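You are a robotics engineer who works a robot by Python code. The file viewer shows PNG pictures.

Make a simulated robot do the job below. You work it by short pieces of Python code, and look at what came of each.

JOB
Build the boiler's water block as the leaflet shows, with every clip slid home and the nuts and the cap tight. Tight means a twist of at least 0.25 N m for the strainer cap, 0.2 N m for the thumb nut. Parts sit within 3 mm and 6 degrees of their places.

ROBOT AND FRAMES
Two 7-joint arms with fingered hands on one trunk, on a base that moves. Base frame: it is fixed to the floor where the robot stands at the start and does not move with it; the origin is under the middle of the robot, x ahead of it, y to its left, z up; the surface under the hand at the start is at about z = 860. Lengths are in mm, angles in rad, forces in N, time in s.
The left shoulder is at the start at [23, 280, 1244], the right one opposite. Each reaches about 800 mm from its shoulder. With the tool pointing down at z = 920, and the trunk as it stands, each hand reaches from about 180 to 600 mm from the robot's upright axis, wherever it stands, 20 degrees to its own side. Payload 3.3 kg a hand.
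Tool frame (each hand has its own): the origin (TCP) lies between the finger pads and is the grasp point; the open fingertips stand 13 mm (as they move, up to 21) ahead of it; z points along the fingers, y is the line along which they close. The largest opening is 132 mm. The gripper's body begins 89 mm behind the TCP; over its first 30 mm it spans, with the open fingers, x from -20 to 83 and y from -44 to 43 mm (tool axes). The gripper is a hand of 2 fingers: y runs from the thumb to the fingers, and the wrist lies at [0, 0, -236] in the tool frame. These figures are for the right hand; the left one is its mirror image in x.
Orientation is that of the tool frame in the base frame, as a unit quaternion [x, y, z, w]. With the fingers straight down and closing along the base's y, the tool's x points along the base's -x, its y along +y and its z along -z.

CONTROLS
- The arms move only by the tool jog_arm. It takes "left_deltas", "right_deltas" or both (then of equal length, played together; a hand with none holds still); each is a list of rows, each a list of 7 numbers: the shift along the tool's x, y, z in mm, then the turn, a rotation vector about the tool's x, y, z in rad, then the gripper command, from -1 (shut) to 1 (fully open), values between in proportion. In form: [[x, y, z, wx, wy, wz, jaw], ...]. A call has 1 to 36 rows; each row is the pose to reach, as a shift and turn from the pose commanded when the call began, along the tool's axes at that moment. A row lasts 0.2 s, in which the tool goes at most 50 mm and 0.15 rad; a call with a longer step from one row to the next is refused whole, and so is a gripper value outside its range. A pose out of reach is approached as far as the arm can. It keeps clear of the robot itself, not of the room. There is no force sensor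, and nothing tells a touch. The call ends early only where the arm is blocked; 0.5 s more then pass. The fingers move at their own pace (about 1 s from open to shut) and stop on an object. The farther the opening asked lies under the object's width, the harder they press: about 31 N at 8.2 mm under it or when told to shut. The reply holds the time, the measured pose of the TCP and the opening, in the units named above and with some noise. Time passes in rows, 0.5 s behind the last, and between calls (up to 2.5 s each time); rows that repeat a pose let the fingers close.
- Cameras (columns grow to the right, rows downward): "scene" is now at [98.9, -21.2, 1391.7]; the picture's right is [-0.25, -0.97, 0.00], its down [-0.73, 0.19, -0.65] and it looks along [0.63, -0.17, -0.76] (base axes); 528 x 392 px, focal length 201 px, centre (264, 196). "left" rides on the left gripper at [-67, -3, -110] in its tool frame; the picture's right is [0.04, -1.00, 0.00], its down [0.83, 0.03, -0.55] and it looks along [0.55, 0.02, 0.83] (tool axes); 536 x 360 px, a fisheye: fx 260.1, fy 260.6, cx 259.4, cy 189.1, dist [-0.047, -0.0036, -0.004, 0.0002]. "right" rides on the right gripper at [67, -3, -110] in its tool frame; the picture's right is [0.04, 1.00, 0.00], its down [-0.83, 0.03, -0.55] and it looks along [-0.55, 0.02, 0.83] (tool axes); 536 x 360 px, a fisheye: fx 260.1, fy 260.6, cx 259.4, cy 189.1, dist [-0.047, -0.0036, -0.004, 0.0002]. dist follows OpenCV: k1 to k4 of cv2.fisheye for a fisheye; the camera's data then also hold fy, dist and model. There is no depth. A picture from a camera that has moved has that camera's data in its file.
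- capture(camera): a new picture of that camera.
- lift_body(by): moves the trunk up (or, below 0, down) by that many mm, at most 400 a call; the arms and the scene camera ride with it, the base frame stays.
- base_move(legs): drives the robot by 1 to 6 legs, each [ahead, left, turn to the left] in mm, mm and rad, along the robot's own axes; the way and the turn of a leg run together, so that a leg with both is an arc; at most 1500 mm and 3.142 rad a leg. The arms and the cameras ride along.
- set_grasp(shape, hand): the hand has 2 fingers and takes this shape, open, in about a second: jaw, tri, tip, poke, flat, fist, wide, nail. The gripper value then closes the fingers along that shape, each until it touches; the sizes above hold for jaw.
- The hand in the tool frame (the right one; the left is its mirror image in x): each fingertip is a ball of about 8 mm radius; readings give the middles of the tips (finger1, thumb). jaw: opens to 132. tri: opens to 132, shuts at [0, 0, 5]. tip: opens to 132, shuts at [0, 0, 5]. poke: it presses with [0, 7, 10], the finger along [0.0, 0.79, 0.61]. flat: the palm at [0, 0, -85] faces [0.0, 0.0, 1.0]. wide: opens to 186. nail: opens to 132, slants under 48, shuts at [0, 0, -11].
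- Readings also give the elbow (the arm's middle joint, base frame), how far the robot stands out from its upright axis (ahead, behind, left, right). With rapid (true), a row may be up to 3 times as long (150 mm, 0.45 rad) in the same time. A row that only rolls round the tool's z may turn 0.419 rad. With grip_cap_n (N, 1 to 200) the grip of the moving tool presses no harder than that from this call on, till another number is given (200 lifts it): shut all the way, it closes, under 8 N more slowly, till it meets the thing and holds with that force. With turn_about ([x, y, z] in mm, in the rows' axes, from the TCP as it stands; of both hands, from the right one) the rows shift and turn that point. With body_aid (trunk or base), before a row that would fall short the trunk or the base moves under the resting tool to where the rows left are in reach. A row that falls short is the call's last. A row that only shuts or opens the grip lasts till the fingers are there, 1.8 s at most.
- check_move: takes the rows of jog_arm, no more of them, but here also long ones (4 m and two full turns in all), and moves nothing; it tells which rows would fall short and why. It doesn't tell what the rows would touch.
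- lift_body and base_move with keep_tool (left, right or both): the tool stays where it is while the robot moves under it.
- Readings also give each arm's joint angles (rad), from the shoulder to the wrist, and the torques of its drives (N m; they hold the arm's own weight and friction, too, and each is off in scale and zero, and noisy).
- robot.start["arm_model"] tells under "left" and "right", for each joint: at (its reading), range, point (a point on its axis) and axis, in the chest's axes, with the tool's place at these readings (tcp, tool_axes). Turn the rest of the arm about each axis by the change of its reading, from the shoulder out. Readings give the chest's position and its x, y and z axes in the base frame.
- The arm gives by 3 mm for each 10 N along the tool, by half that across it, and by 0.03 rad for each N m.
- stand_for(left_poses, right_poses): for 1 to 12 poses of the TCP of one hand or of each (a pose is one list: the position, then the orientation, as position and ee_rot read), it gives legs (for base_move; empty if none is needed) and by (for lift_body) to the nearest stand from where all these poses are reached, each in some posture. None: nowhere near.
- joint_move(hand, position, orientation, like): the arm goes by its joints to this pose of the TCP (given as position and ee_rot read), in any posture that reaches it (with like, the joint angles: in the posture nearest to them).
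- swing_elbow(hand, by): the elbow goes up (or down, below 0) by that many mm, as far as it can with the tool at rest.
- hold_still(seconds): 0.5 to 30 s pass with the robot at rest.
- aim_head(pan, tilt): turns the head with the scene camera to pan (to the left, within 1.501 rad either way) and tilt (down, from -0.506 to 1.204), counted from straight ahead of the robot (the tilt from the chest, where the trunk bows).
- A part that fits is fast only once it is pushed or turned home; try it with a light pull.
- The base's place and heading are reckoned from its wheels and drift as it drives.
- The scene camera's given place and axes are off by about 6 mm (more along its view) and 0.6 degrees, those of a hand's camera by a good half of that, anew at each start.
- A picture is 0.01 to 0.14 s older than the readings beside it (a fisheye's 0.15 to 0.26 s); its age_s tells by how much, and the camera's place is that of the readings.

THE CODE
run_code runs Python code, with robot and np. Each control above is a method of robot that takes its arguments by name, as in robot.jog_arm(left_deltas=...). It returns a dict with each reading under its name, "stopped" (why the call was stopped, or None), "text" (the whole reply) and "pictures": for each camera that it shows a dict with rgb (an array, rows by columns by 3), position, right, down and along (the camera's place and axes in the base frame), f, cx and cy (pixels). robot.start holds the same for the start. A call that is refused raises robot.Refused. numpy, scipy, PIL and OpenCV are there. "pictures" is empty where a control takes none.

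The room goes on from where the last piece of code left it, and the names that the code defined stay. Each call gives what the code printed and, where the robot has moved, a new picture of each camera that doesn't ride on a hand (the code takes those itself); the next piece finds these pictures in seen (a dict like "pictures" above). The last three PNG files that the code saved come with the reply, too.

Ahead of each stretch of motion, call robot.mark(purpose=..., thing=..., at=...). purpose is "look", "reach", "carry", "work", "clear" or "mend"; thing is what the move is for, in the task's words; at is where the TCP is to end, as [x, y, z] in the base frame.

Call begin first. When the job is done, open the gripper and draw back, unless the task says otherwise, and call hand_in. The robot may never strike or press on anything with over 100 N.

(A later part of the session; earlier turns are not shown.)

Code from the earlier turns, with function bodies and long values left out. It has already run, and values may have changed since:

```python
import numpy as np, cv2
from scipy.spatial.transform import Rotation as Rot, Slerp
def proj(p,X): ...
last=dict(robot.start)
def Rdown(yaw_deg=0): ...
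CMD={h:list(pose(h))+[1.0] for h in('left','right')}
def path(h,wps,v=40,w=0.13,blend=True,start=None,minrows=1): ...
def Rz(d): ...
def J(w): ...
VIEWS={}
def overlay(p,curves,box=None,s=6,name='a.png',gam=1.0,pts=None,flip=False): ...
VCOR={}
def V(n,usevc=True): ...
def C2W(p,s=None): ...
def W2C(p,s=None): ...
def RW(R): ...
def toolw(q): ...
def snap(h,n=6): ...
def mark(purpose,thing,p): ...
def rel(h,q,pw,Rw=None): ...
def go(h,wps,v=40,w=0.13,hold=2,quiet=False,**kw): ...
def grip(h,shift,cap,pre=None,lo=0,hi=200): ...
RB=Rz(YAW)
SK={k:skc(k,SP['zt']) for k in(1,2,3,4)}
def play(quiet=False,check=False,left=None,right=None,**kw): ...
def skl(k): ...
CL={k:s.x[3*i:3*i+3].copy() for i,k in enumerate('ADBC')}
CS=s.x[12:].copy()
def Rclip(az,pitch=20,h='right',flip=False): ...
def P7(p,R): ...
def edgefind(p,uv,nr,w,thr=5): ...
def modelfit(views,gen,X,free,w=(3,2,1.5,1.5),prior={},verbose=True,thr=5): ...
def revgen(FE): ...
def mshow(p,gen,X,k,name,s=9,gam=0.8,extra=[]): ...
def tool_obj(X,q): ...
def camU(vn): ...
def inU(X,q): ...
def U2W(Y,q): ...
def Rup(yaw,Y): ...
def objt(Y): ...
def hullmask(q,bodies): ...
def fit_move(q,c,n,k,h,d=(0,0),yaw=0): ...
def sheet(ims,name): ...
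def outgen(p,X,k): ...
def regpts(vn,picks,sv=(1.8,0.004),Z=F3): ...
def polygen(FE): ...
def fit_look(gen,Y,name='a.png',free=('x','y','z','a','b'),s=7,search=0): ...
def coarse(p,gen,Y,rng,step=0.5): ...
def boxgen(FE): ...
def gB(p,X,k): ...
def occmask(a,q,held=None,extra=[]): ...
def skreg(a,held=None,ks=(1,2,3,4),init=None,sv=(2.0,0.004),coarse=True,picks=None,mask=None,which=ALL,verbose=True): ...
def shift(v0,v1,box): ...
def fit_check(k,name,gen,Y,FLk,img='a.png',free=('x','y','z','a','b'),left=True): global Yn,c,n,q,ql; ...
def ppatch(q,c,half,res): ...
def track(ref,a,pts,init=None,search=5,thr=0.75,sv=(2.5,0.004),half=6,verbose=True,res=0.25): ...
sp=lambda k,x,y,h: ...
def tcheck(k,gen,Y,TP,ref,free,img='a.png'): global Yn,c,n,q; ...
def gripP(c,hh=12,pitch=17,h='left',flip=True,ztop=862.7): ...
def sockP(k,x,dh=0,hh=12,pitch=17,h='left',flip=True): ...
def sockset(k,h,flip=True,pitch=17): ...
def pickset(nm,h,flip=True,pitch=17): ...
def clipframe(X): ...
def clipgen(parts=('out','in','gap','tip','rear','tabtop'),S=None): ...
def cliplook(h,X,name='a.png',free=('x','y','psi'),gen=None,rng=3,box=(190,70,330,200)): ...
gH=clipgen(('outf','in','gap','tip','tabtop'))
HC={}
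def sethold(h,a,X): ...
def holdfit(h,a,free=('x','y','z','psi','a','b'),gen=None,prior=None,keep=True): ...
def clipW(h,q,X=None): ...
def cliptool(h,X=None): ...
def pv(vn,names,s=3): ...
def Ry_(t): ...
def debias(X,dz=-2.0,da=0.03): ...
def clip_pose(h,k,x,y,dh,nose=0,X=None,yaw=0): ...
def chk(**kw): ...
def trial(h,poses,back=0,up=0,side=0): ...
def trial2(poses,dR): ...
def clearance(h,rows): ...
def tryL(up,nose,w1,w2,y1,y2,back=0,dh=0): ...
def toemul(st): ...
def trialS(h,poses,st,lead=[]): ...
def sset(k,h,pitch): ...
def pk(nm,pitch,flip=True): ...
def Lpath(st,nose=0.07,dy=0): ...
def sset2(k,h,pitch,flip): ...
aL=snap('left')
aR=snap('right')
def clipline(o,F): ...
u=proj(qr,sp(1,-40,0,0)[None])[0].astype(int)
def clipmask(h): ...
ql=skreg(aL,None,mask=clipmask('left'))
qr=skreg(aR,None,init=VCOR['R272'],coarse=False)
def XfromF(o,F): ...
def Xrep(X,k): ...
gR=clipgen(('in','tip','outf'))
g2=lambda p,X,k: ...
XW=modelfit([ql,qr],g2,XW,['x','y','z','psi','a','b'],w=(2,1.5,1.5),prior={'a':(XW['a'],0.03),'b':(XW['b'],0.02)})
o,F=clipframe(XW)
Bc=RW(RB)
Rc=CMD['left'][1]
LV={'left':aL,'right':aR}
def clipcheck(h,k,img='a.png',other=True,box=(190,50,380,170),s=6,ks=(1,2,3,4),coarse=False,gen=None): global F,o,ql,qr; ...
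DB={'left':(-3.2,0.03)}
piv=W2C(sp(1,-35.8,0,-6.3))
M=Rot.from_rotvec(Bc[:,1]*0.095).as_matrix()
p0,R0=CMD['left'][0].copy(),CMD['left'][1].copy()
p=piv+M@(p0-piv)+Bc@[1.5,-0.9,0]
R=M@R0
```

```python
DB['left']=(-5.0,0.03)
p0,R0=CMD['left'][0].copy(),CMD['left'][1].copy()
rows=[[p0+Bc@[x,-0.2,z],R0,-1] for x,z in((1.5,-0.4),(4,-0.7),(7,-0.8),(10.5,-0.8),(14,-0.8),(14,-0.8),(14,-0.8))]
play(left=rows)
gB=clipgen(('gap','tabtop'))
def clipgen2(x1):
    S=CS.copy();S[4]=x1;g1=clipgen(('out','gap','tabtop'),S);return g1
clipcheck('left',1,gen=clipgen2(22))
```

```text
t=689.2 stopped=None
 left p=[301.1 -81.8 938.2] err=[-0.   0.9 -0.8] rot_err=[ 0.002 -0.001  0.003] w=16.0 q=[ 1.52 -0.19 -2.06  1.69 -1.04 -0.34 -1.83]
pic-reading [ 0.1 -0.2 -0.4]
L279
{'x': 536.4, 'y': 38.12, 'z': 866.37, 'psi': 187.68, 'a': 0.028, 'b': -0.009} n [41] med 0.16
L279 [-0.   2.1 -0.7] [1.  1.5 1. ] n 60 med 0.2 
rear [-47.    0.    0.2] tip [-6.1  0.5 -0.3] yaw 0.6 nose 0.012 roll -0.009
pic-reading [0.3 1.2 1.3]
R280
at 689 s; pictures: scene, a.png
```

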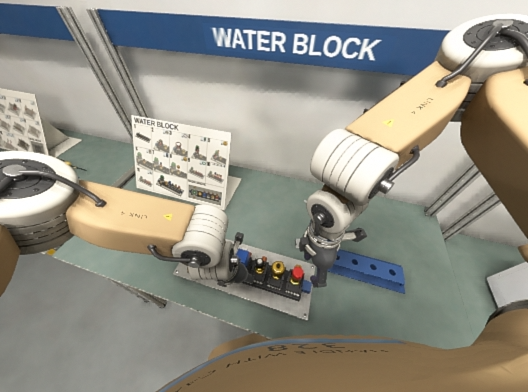

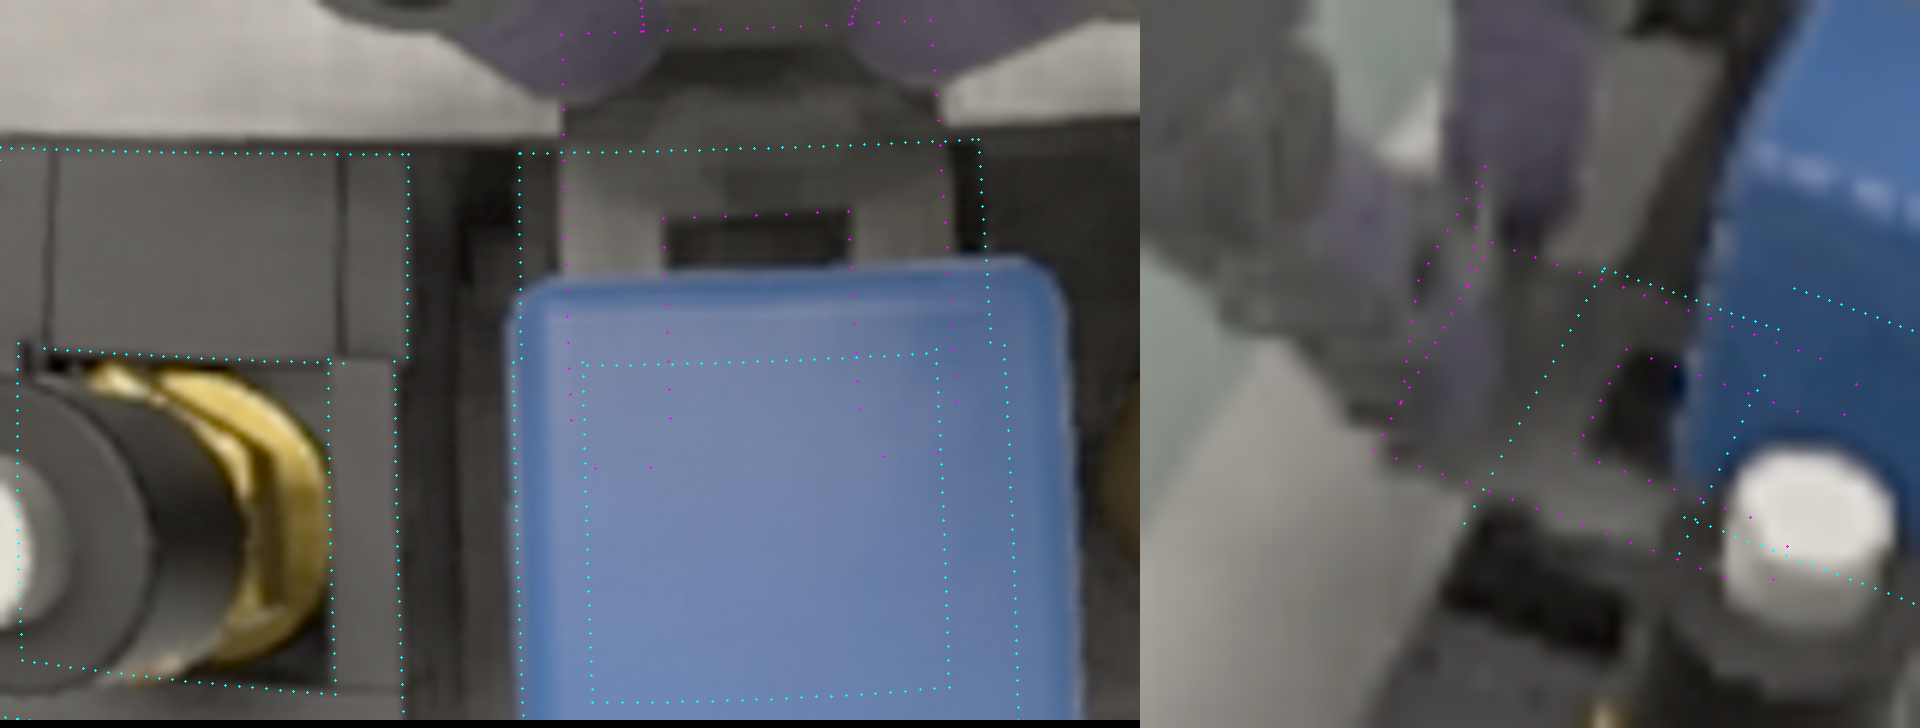

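```python
rows=[[p0+Bc@[x,-0.2,z],R0,-1] for x,z in((16,-0.6),(19.5,-0.5),(23,-0.4),(26,-0.4),(29,-0.4),(31,-0.4),(31,-0.4),(31,-0.4))]
play(left=rows)
def quick(h,k,img='a.png',box=(170,90,380,230),s=5,ks=(1,2,3,4),ov=True):
    global ql,qr,o,F
    oh='right' if h=='left' else 'left'
    a=snap(h);ql=skreg(a,None,init=VCOR[LV[h]],coarse=False,mask=clipmask(h),ks=ks);LV[h]=a
    o,F=clipW(h,ql,debias(HC[h]['X'],*DB[h]));Xrep(XfromF(o,F),k)
    ims=[overlay(ql,[proj(ql,clipline(o,F)),proj(ql,np.vstack([skl(j) for j in(1,2,3,4)]))],box=box,s=s,name=None,flip=True,gam=0.6)]
    b=snap(oh);qr=dict(V(LV[oh]));qr['rgb']=VIEWS[b]['rgb'];qr.pop('_f',None);u=proj(qr,sp(k,-30,0,0)[None])[0].astype(int)
    ims.append(overlay(qr,[proj(qr,clipline(o,F)),proj(qr,skl(k)[::2])],box=(u[0]-27,u[1]-28,u[0]+33,u[1]+34),s=13,name=None,flip=True,gam=0.6))
    sheet(ims,img)
quick('left',1);print(last['left_fingertips'],last['left_joint torques'])
```

```text
t=690.9 stopped=None
 left p=[319.  -85.7 937.9] err=[ 1.2  0.4 -1.5] rot_err=[ 0.002 -0.001  0.003] w=15.9 q=[ 1.52 -0.21 -2.06  1.61 -1.02 -0.3  -1.89]
pic-reading [ 0.5 -0.4  0.9]
L281
L281 [-0.9  2.4  0.1] [1.4 2.5 0.3] n 57 med 0.18 
rear [-29.4  -0.1   1.4] tip [11.5  0.3  0.8] yaw 0.6 nose 0.013 roll -0.009
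pic-reading [0.3 1.2 1.3]
R282
[[0.2, 15.7, 5.7], [0.1, -14.3, 4.1]] [11.58, -1.11, 5.67, 1.21, 0.01, -0.3, 0.13]
at 691 s; pictures: scene, a.png
```

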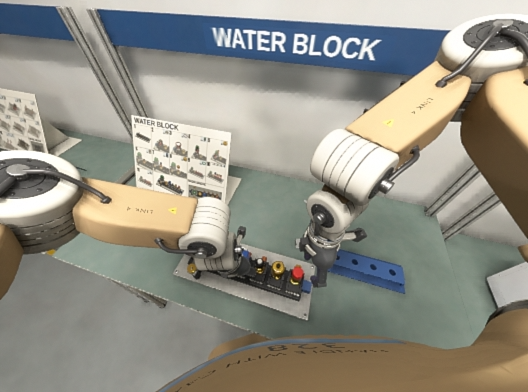

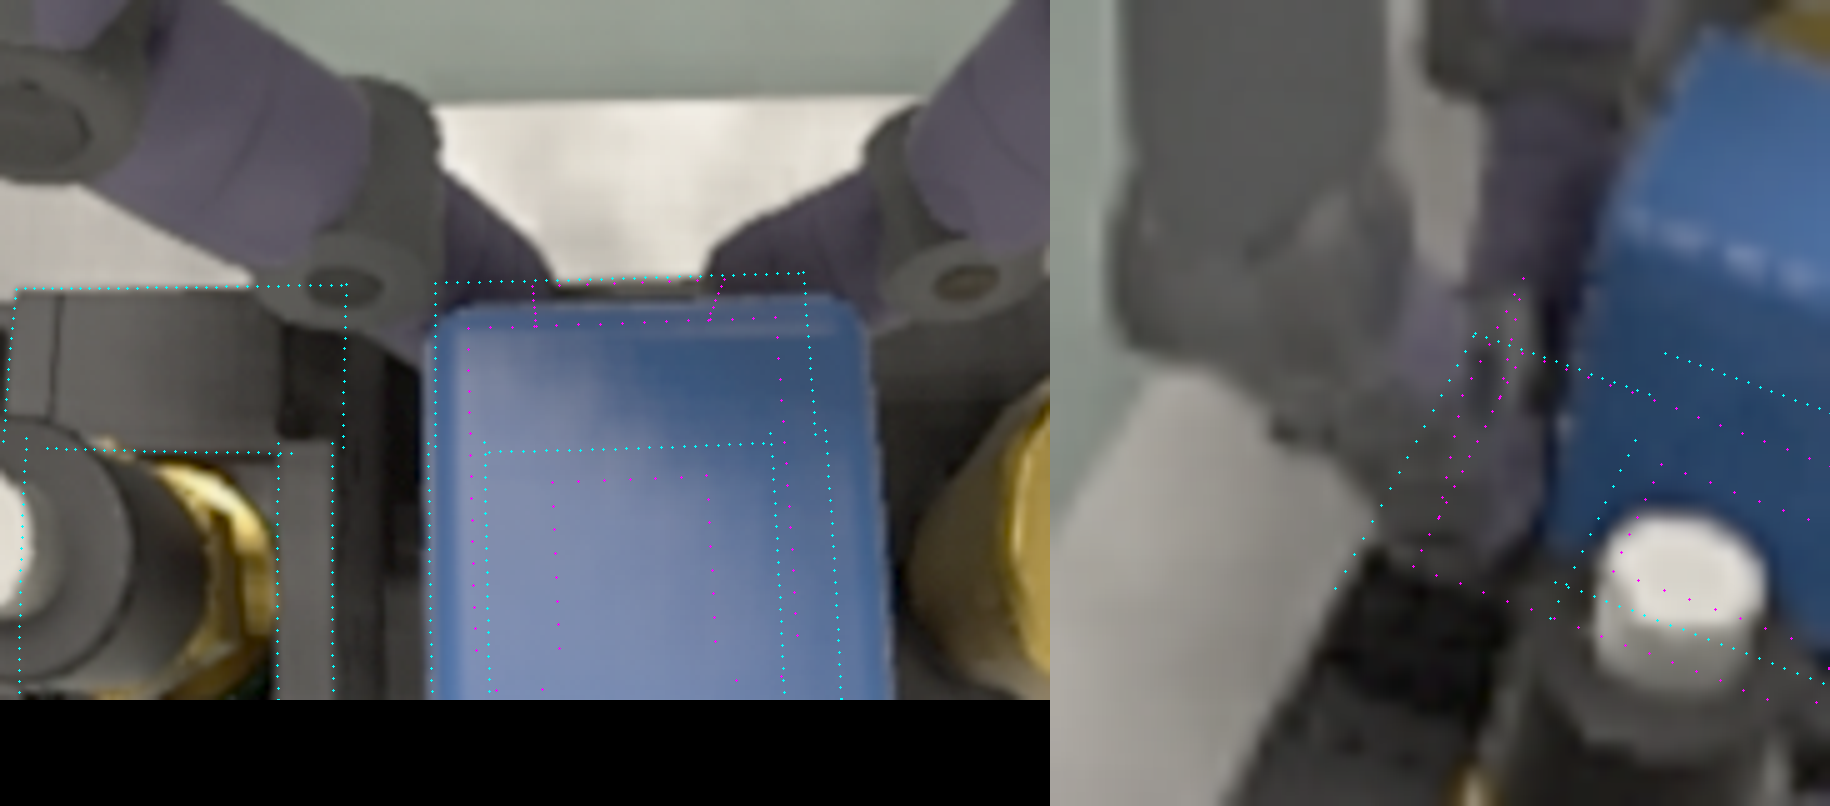

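```python
pe,Re=CMD['left'][0].copy(),CMD['left'][1].copy()
rows=[[pe+Bc@[-0.5,0,0.5],Re,J(29)]]*2+[[pe+Bc@[x,0,0.5],Re,J(29)] for x in(-4,-10,-14)]+[[pe+Bc@[-14,0,0.5],Re,-1]]*2+[[pe+Bc@[x,0,0],Re,-1] for x in(-11,-8,-5.5,-3.5,-2,-2,-2)]
mark('work','clip',pe+Bc@[-2,0,0])
play(left=rows)
def pushlook(h,k,img='a.png',box=(170,90,380,230),s=5):
    global ql,qr
    oh='right' if h=='left' else 'left'
    a=snap(h);ql=skreg(a,None,init=VCOR[LV[h]],coarse=False);LV[h]=a
    tp,tR=toolw(ql);tw=tp+np.array(last[h+'_fingertips'])@tR.T;print('tips',((tw-SK[k])@RB).round(1).tolist(),'cmd',((C2W(CMD[h][0]+CMD[h][1]@[0,0,4.8])-SK[k])@RB).round(1))
    o,F=sp(k,-25.7,0,-4.2),RB
    ims=[overlay(ql,[proj(ql,clipline(o,F)),proj(ql,np.vstack([skl(j) for j in(1,2,3,4)]))],box=box,s=s,name=None,flip=True,gam=0.6)]
    b=snap(oh);qr=dict(V(LV[oh]));qr['rgb']=VIEWS[b]['rgb'];qr.pop('_f',None);u=proj(qr,sp(k,-30,0,0)[None])[0].astype(int)
    ims.append(overlay(qr,[proj(qr,clipline(o,F)),proj(qr,skl(k)[::2])],box=(u[0]-27,u[1]-28,u[0]+33,u[1]+34),s=13,name=None,flip=True,gam=0.6))
    sheet(ims,img)
pushlook('left',1);print(last['left_joint torques'])
```

```text
t=696.1 stopped=None
 left p=[314.5 -84.4 938.4] err=[-1.3  1.3 -1. ] rot_err=[ 0.003  0.002 -0.001] w=0.1 q=[ 1.52 -0.2  -2.06  1.62 -1.02 -0.3  -1.89]
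pic-reading [-1.  -1.  -0.9]
L283
L283 [-0.3  2.7 -0.8] [1.  1.5 1.3] n 61 med 0.18 
tips [[-32.9, 5.3, 8.4], [-33.2, -6.0, 9.9]] cmd [-30.5  -4.1  11. ]
pic-reading [0.3 1.2 1.3]
R284
[13.13, -0.78, 6.03, -0.32, 0.29, -0.95, 0.08]
at 696 s; pictures: scene, a.png
```

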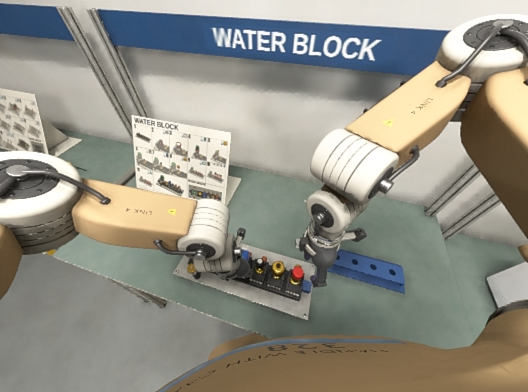

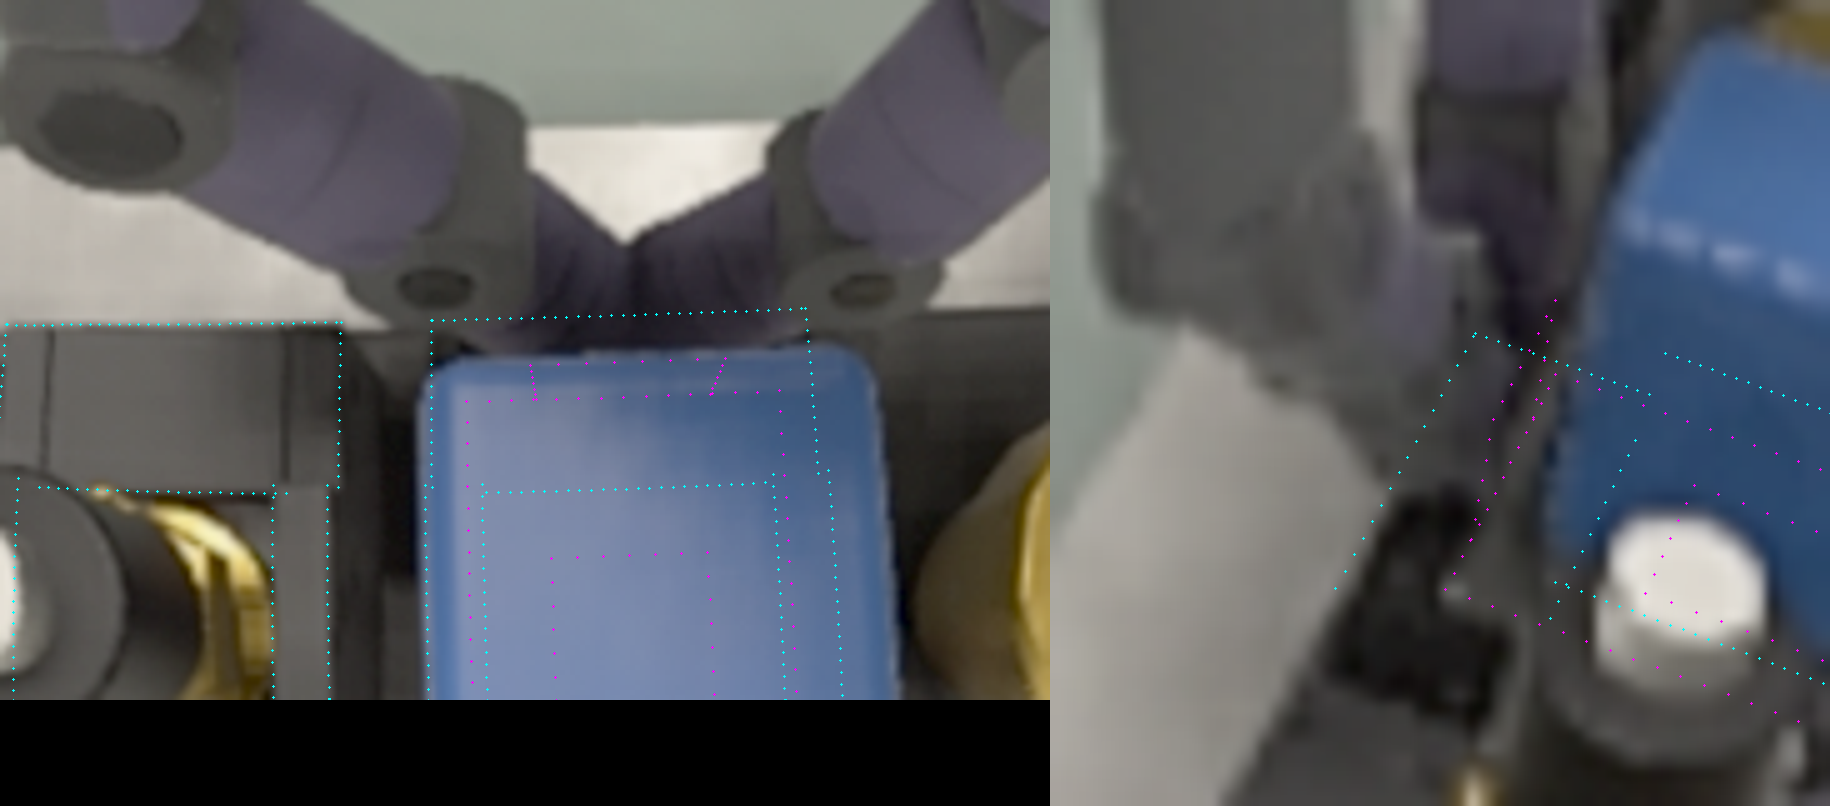

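```python
rows=[[pe+Bc@[x,0,0],Re,-1] for x in(-0.8,0.3,1.2,1.2,1.2)]
play(left=rows)
pushlook('left',1);print(last['left_joint torques'])
```

```text
t=697.2 stopped=None
 left p=[314.8 -84.4 938.3] err=[-4.1  2.  -1.1] rot_err=[ 0.001  0.009 -0.004] w=0.1 q=[ 1.52 -0.21 -2.06  1.61 -1.02 -0.28 -1.9 ]
pic-reading [-0.2 -1.2 -1.4]
L285
L285 [-0.5  2.7 -0.2] [ 1.3  1.4 -0. ] n 59 med 0.21 
tips [[-32.4, 5.3, 8.5], [-32.7, -6.0, 10.1]] cmd [-27.3  -4.1  11. ]
pic-reading [ 0.5 -1.4  0.3]
R286
[15.56, 0.55, 6.57, -2.78, 0.77, -2.4, 0.12]
at 697 s; pictures: scene, a.png
```

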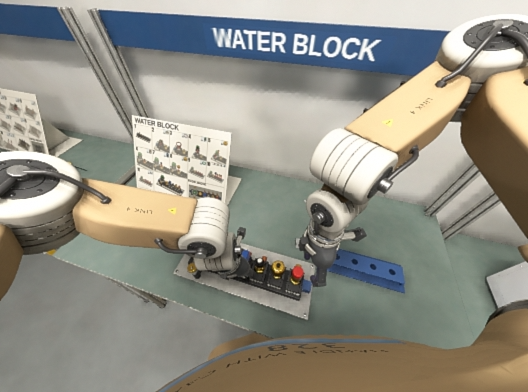

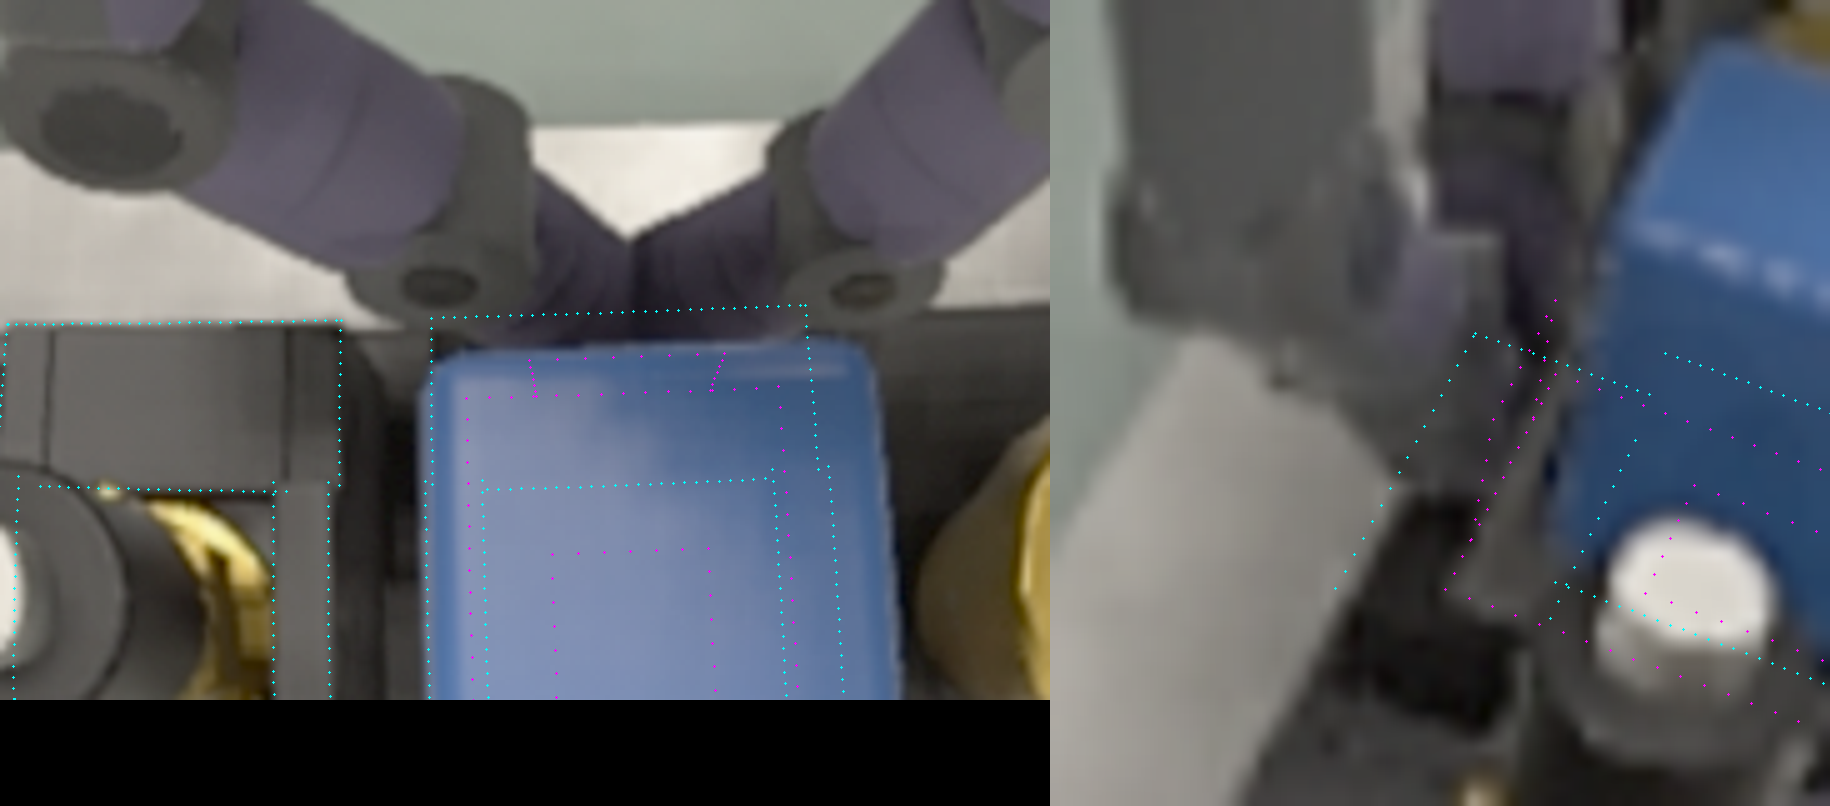

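```python
pe2=CMD['left'][0].copy();endL=np.array([300,40,1050.])
sL=path('left',[(pe2+Bc@[-16,0,3],Re,-1),(pe2+Bc@[-30,8,50],None,J(30)),(np.array([290,-15,1030.]),RW(Rclip(30,6,'left',True)),J(90)),(endL,RW(Rdown(76)),1)],v=30,w=0.14)
PB=9
pB,RBk=gripP(CL['B'],hh=12.5,pitch=PB,h='right');preB=W2C(pB-RBk[:,2]*42)
sR=path('right',[(np.array([400,-268,1030.]),RW(RBk),J(34)),(preB+[-5,0,35],None,J(34)),(preB,RW(RBk),J(34))],v=30)
print(len(sL),len(sR),clearance('left',sL[4:]))
play(left=sL+[sL[-1]]*2,right=sR,check=True)
mark('clear','clip',endL)
play(left=sL[:4],quiet=True)
mark('reach','clip',preB)
play(left=sL[4:]+[sL[-1]]*2,right=sR+[sR[-1]]*3)
aL=snap('left');ql=skreg(aL,None,init=VCOR['L271']);LV['left']=aL
u=proj(ql,sp(2,-20,0,0)[None])[0].astype(int)
overlay(ql,[proj(ql,clipline(sp(1,-26.3,0,-4.2),RB)),proj(ql,np.vstack([skl(j)[::2] for j in(1,2,3,4)]))],box=(u[0]-50,u[1]-55,u[0]+50,u[1]+60),s=9,name='b.png',flip=True,gam=0.6)
X=dict(x=CL['B'][0],y=CL['B'][1],z=862.7,psi=CL['B'][2],a=0,b=0)
aB,X=cliplook('right',X,rng=6,box=(200,40,340,200))
```

```text
16 10 12.369205044029586
every row is in reach
left fingertips at the last pose, as now bent (base frame): [[295.0, 42.0, 1044.0], [306.0, 39.0, 1045.0]]
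right fingertips at the last pose, as now bent (base frame): [[431.0, -255.0, 917.0], [485.0, -248.0, 917.0]]
t=701.6 stopped=None
 left p=[ 301.2   40.6 1049. ] err=[ 1.2  0.6 -1. ] rot_err=[0.002 0.001 0.001] w=131.5 q=[ 1.82  0.16 -1.92  1.8  -1.21  0.16 -0.53]
 right p=[ 457.7 -250.9  921.5] err=[0.1 0.4 0.4] rot_err=[-0.003 -0.002  0.004] w=33.7 q=[ 1.59  0.15 -2.26  1.42 -1.05  0.1  -0.08]
pic-reading [-0.8  0.7 -0.8]
L287
L287 [ 1.6  1.8 -0.5] [ 1.2 -1.4 -0.4] n 48 med 0.37 
pic-reading [1.6 0.5 0.1]
R288
{'x': 456.95, 'y': -261.47, 'psi': 277.48} n [88] med 0.28
{'x': 456.96, 'y': -261.63, 'z': 863.93, 'psi': 277.45} n [88] med 0.24
[[0.6, 25.4, 4.7], [-0.8, -24.8, 4.6]] tips in clip frame [[-4.9, -24.2, 54.3], [-6.5, 26.0, 54.2]] axis [ 0.159  0.001 -0.987] y [ 0.003 -1.    -0.001]
at 702 s; pictures: scene, b.png, a.png
```

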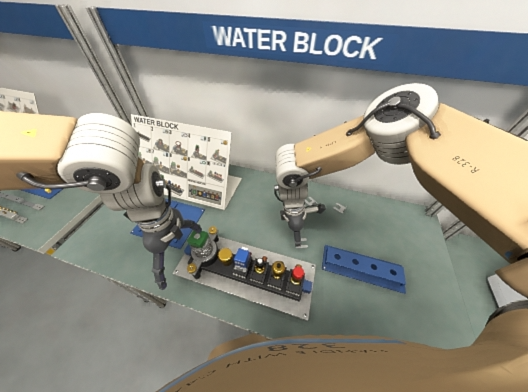

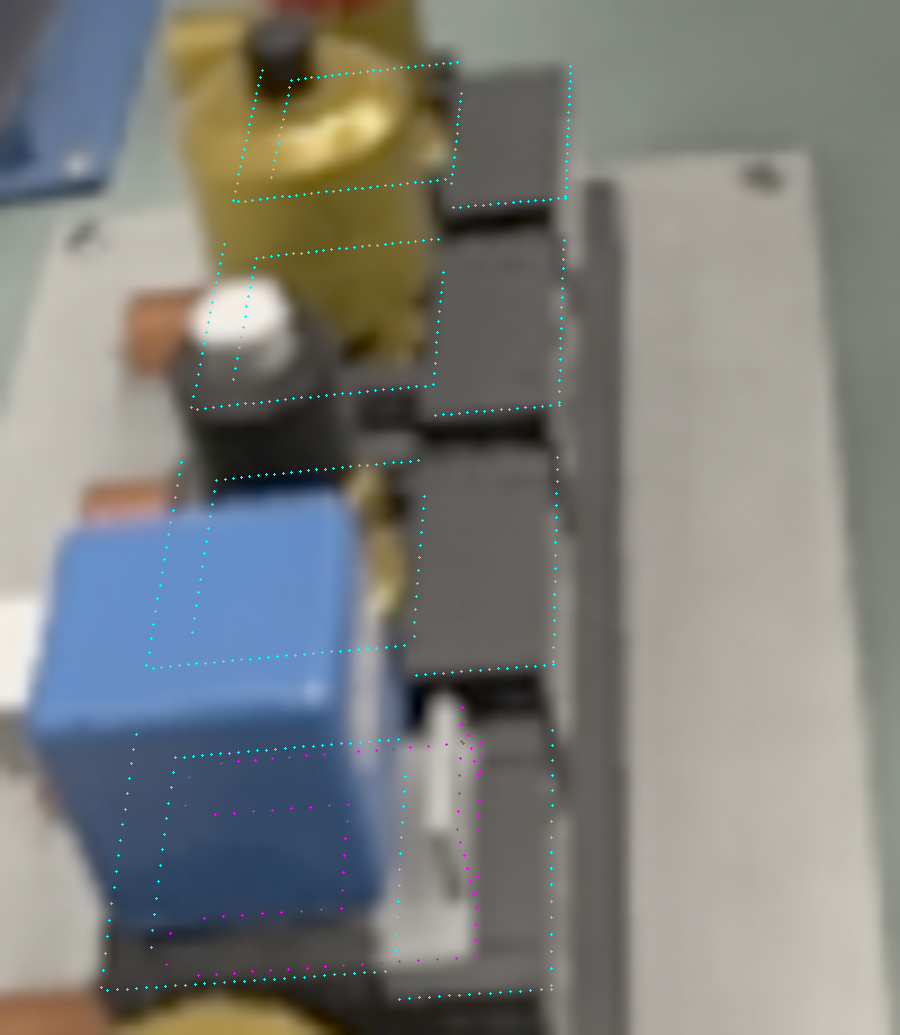

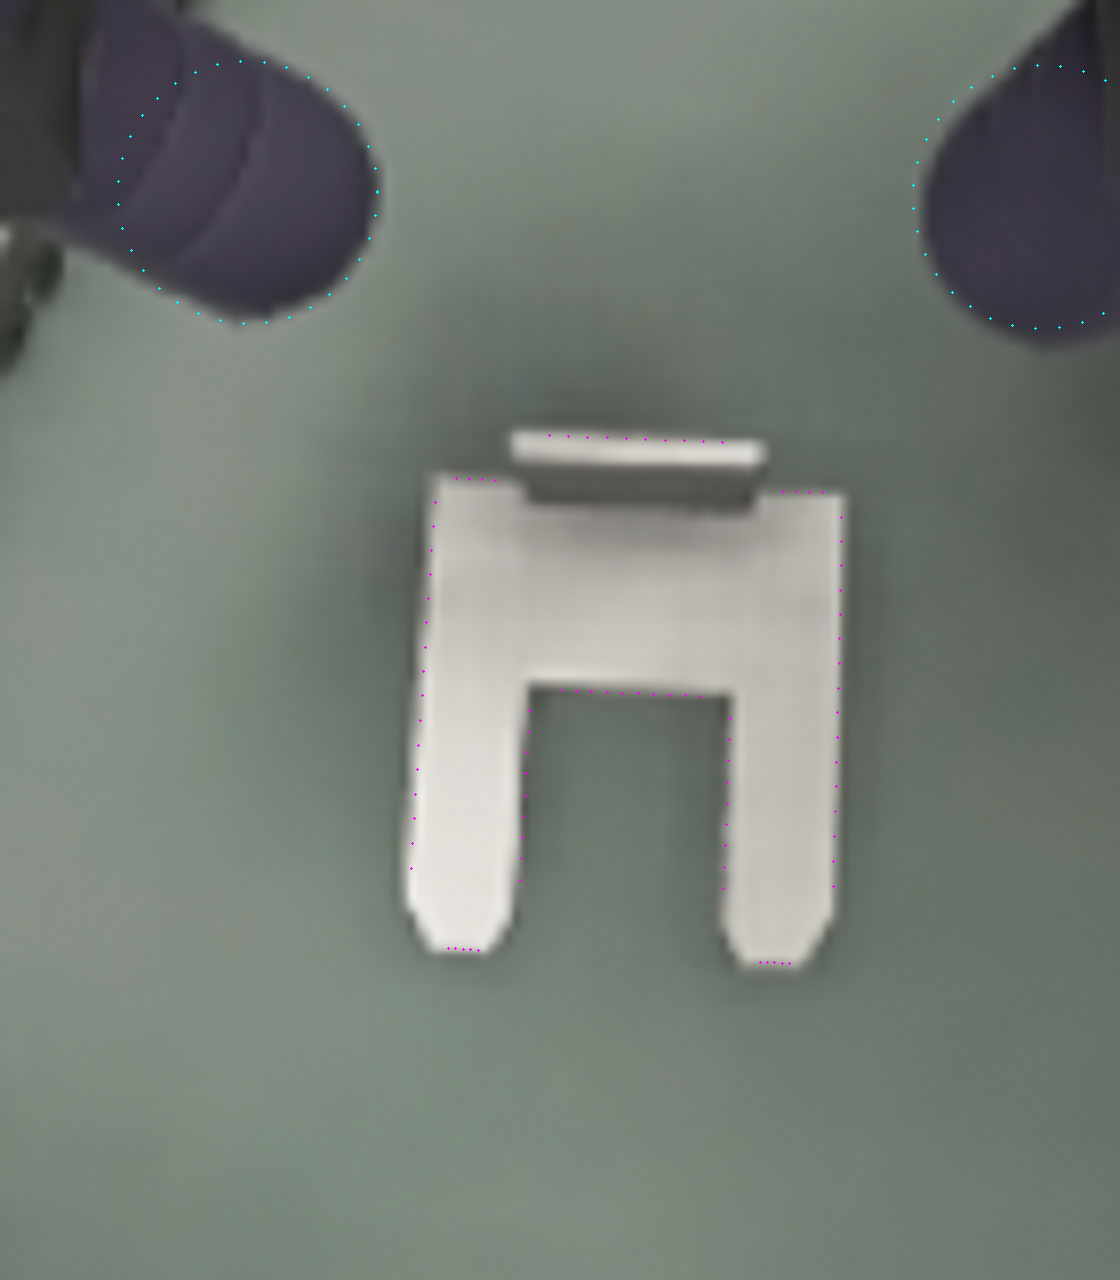

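```python
q=V(aB);pB,RBk=gripP((X['x'],X['y'],X['psi']),hh=12.6,pitch=PB,h='right')
p,R=rel('right',q,pB,RBk);print(p-CMD['right'][0])
mark('reach','clip',p)
go('right',[(p-R[:,2]*8,R,J(33)),(p,R,J(32))],v=12,hold=3)
aB2,X=cliplook('right',X,rng=4,box=(205,70,345,200))
```

```text
[ -0.237  -6.777 -41.828]
t=703.6 stopped=None
 right p=[ 458.8 -257.1  880.4] err=[1.4 1.  1.1] rot_err=[-0.006 -0.003  0.008] w=31.9 q=[ 1.46  0.16 -2.22  1.3  -1.05  0.03 -0.16]
pic-reading [-1.2 -1.2 -0.9]
R289
{'x': 457.04, 'y': -262.24, 'psi': 277.16} n [88] med 0.28
{'x': 457.06, 'y': -262.25, 'z': 862.79, 'psi': 277.12} n [88] med 0.26
[[0.5, 24.3, 4.7], [0.7, -23.3, 5.6]] tips in clip frame [[1.3, -24.4, 12.7], [1.2, 23.2, 11.9]] axis [ 0.158  0.002 -0.987] y [ 0.009 -1.    -0.001]
at 704 s; pictures: scene, a.png
```

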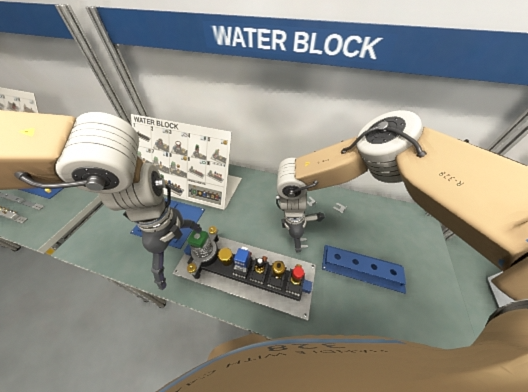

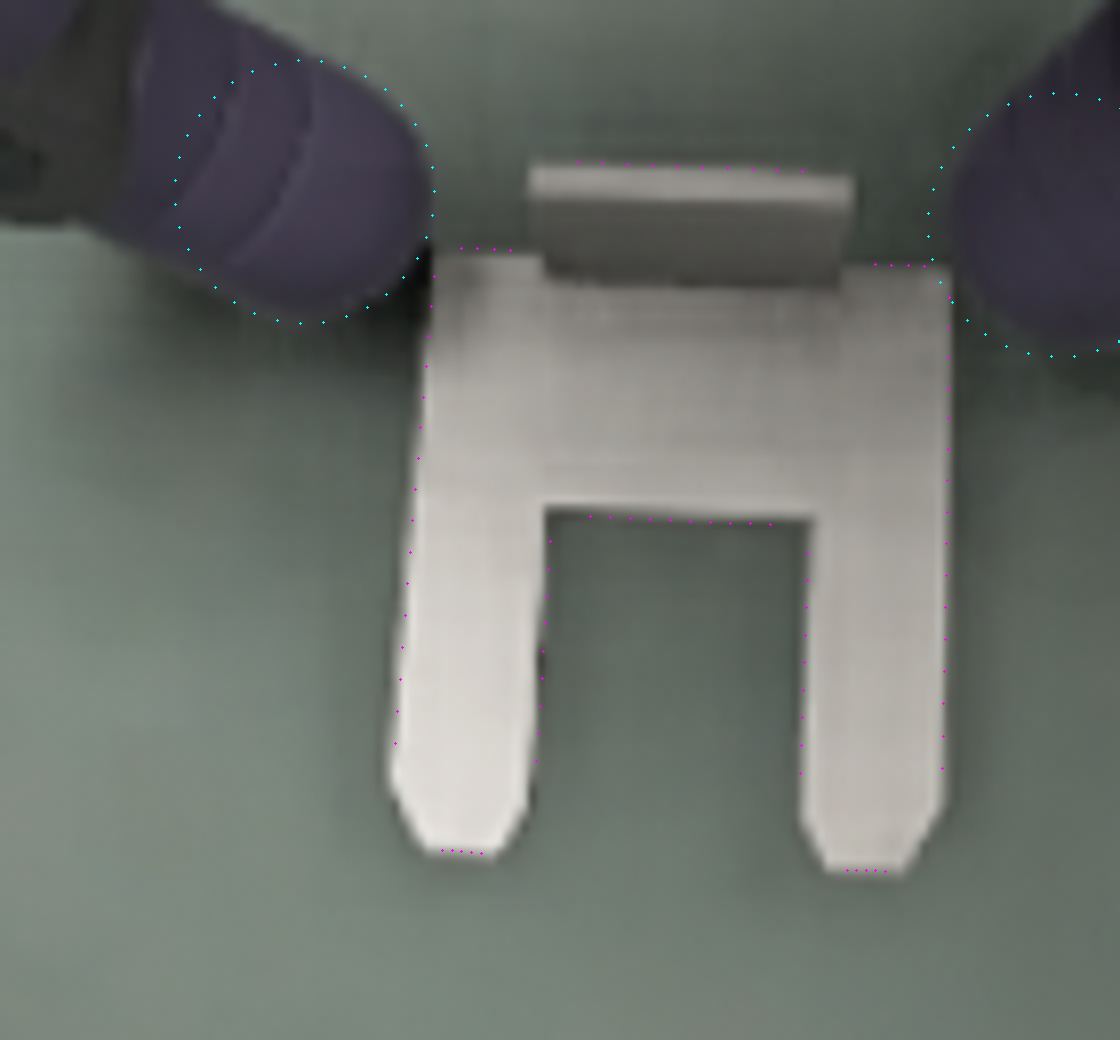

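```python
p1=grip('right',[0,0,0],16,lo=10,hi=24)
aB3,X4=cliplook('right',X,gen=gH,rng=3,box=(205,70,345,200))
sethold('right',aB3,X4);_,Xf=holdfit('right',aB3,keep=False)
def setDB(h,X4,Xf):
    d=Rz(X4['psi'])@[1,0,0];DB[h]=(X4['z']-Xf['z'],(Xf['a']*d[0]+Xf['b']*d[1]));print('DB',DB[h])
setDB('right',X4,Xf);HC['right']['X']=Xf;HC['right']['Xf']=dict(Xf);HC['right']['zpick']=last['right_position'][2]
def carryclip(k,wps,dh=12,x=-66,h='right'):
    X0=HC[h]['X0'];pw,Rw=clip_pose(h,k,x,0,dh,0,X=X0);pc,Rc=W2C(pw),RW(Rw);R1=CMD[h][1];p1=CMD[h][0].copy()
    up=[[p1+[0,0,z],R1,-1] for z in (3,9,18,30)]
    s=path(h,[(p1+[0,0,60],None,-1)]+[(np.array(p,float),RW(R) if R is not None else Rc,-1) for p,R in wps]+[(pc+[-3,0,24],Rc,-1),(pc,Rc,-1)],v=34,w=0.14,start=up[-1])
    ins=[[W2C(clip_pose(h,k,x_,0,d_,0,X=X0)[0]),Rc,-1] for x_,d_ in((-66,0),(-50,0),(-35,0),(-26,0),(-45,0),(-55,40))]
    rows=up+s;print(len(rows),'clearance',round(clearance(h,rows[:-4]),1));r=chk(**{h:(rows+ins)[-36:]});return rows,'every row' in r['text']
rows,ok=carryclip(2,[((425,-235,1005),Rclip(300,PB,'right',True)),((350,-170,1030),Rclip(335,PB,'right',True)),((285,-135,1022),None),((268,-130,1000),None)])
```

```text
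t=705.1 stopped=None
 right p=[ 458.8 -257.1  880.4] err=[1.4 1.  1.1] rot_err=[-0.006 -0.003  0.008] w=16.6 q=[ 1.46  0.16 -2.22  1.3  -1.05  0.03 -0.16]
[[-0.3, 15.7, 4.4], [0.4, -15.0, 3.6]]
pic-reading [-1.2 -1.3 -0.9]
R290
{'x': 456.37, 'y': -261.88, 'psi': 278.21} n [76] med 0.5
{'x': 456.35, 'y': -261.96, 'z': 864.79, 'psi': 278.09} n [76] med 0.26
[[-0.3, 15.7, 4.4], [0.4, -15.0, 3.6]] tips in clip frame [[0.6, -15.2, 12.8], [1.5, 15.5, 13.7]] axis [ 0.158 -0.001 -0.987] y [-0.01  -1.    -0.001]
{'x': 456.36, 'y': -262.26, 'z': 867.27, 'psi': 278.14, 'a': 0.011, 'b': -0.106} n [76] med 0.19
DB (np.float64(-4.570545615082779), np.float64(0.1064015647028053))
19 clearance 26.3
every row is in reach
at 705 s; pictures: scene, a.png
```

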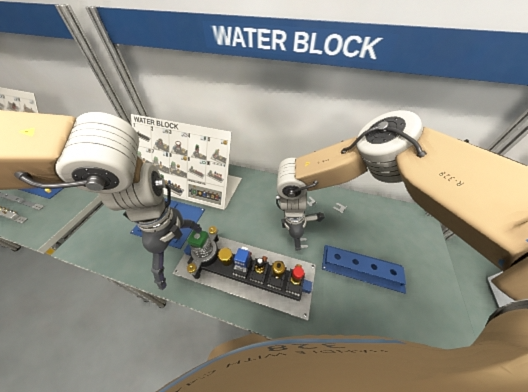

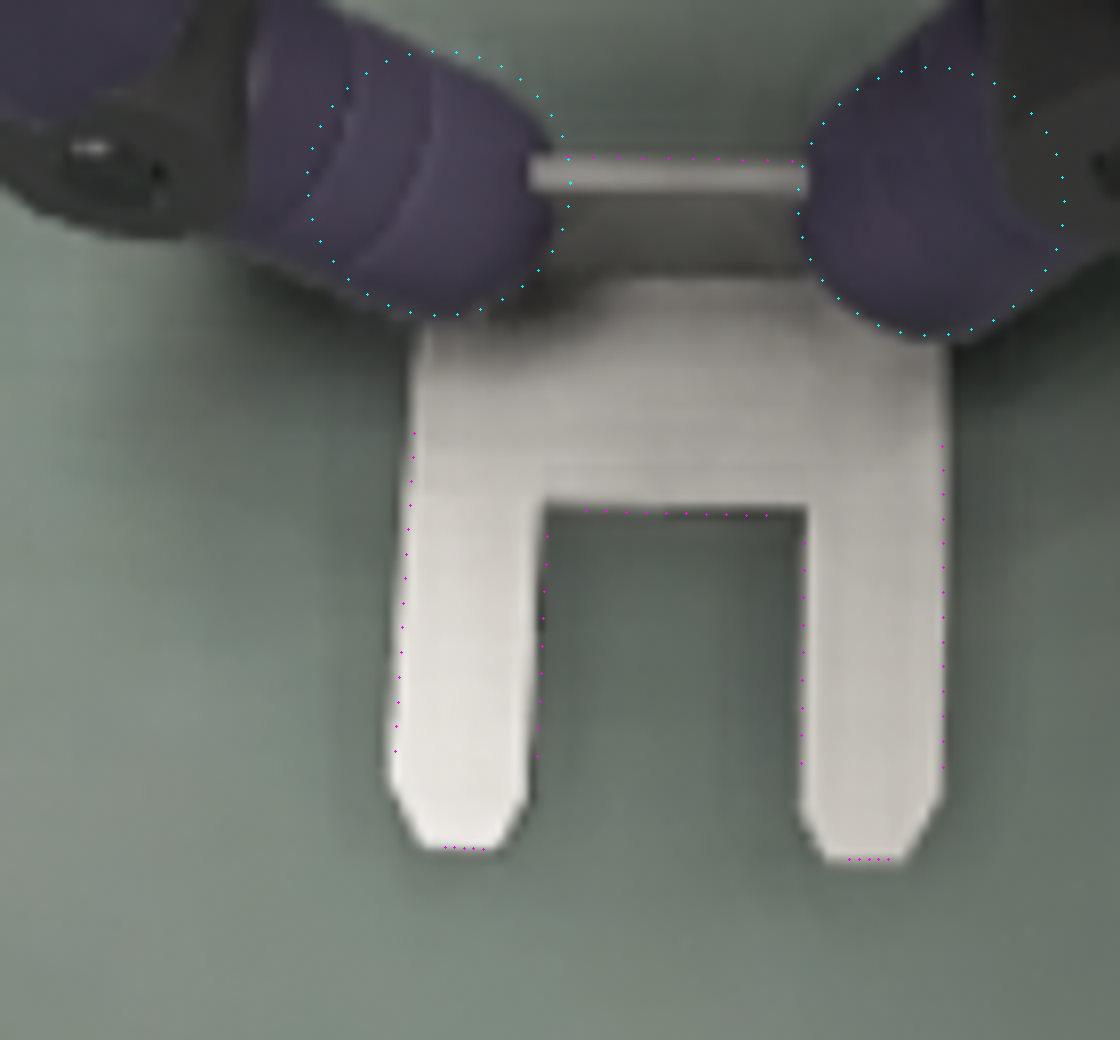

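```python
def pivX(X0,P):
    o,F=clipframe(X0);c=o+F@[1,0,13];G=F@Rz(P['dpsi'])@Ry_(P['th']);return XfromF(c+F@[P['dx'],P['dy'],0]-G@[1,0,13],G)
def pivfit(h,a,gen=None,ref=False,free=('th','dy','dpsi')):
    H=HC[h];q=dict(H['q']);q['rgb']=VIEWS[a]['rgb'];q.pop('_f',None);g=gen or H.get('gen',gP)
    P=dict(H.get('P',dict(th=0,dy=0,dpsi=0,dx=0)))
    gg=lambda p,P,k:g(p,pivX(H['X0'],dict(P,th=P['th']/20)),0)
    P['th']*=20;P=modelfit([q],gg,P,list(free),w=(3,2,1.5,1.5),verbose=False);P['th']/=20
    if ref: H['P0']=dict(P)
    H['P']=P;D={k:P[k]-H['P0'][k] for k in P};print('in hand',{k:round(float(v),3) for k,v in D.items()})
    H['X']=pivX(H['X0'],D);return q,H['X']
gP=clipgen(('outf','in','gap','tip'))
HC['right']['X0']=dict(X4);pivfit('right',aB3,ref=True);print(HC['right']['P0']);DB['right']=(0,0)
mark('carry','clip',rows[-1][0])
play(right=rows+[rows[-1]]*3)
def clipcheck(h,k,img='a.png',box=(190,45,380,185),s=6,ks=(1,2,3,4),coarse=False,gen=None,init=None,fit=True):
    global ql,qr,o,F
    oh='right' if h=='left' else 'left'
    a=snap(h)
    if fit: pivfit(h,a,gen=gen)
    ql=skreg(a,None,init=VCOR[LV[h]] if init is None else init,coarse=coarse,mask=clipmask(h),ks=ks);LV[h]=a
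    o,F=clipW(h,ql);o=o+[0,0,DB[h][0]];Xrep(XfromF(o,F),k)
    ims=[overlay(ql,[proj(ql,clipline(o,F)),proj(ql,np.vstack([skl(j) for j in(1,2,3,4)]))],box=box,s=s,name=None,flip=True,gam=0.6)]
    b=snap(oh);qr=dict(V(LV[oh]));qr['rgb']=VIEWS[b]['rgb'];qr.pop('_f',None);u=proj(qr,sp(k,-35,0,0)[None])[0].astype(int)
    ims.append(overlay(qr,[proj(qr,clipline(o,F)),proj(qr,skl(k)[::2])],box=(u[0]-27,u[1]-25,u[0]+25,u[1]+30),s=15,name=None,flip=True,gam=0.6))
    sheet(ims,img)
clipcheck('right',2,coarse=True,init=np.zeros(6))
```

```text
in hand {'th': 0.0, 'dy': 0.0, 'dpsi': 0.0, 'dx': 0.0}
{'th': np.float64(0.0012354736863292393), 'dy': np.float64(0.0016690269109532903), 'dpsi': np.float64(0.010787069026699944), 'dx': 0}
t=710.8 stopped=None
 right p=[ 271.3 -127.6  949.4] err=[-1.1 -0.2  0.7] rot_err=[-0.002  0.002  0.005] w=16.7 q=[ 1.57 -0.3  -2.05  1.76 -1.24 -0.17 -0.52]
pic-reading [ 1.3 -1.6  0.1]
R291
in hand {'th': 0.033, 'dy': 0.193, 'dpsi': -0.286, 'dx': 0.0}
R291 [-0.2  3.8 -0.1] [2.3 0.2 1. ] n 85 med 0.14 
rear [-67.7   3.   12.8] tip [-26.9   3.   11.4] yaw 0.0 nose 0.035 roll 0.001
pic-reading [-0.2 -0.3 -0.7]
L292
at 711 s; pictures: scene, a.png
```

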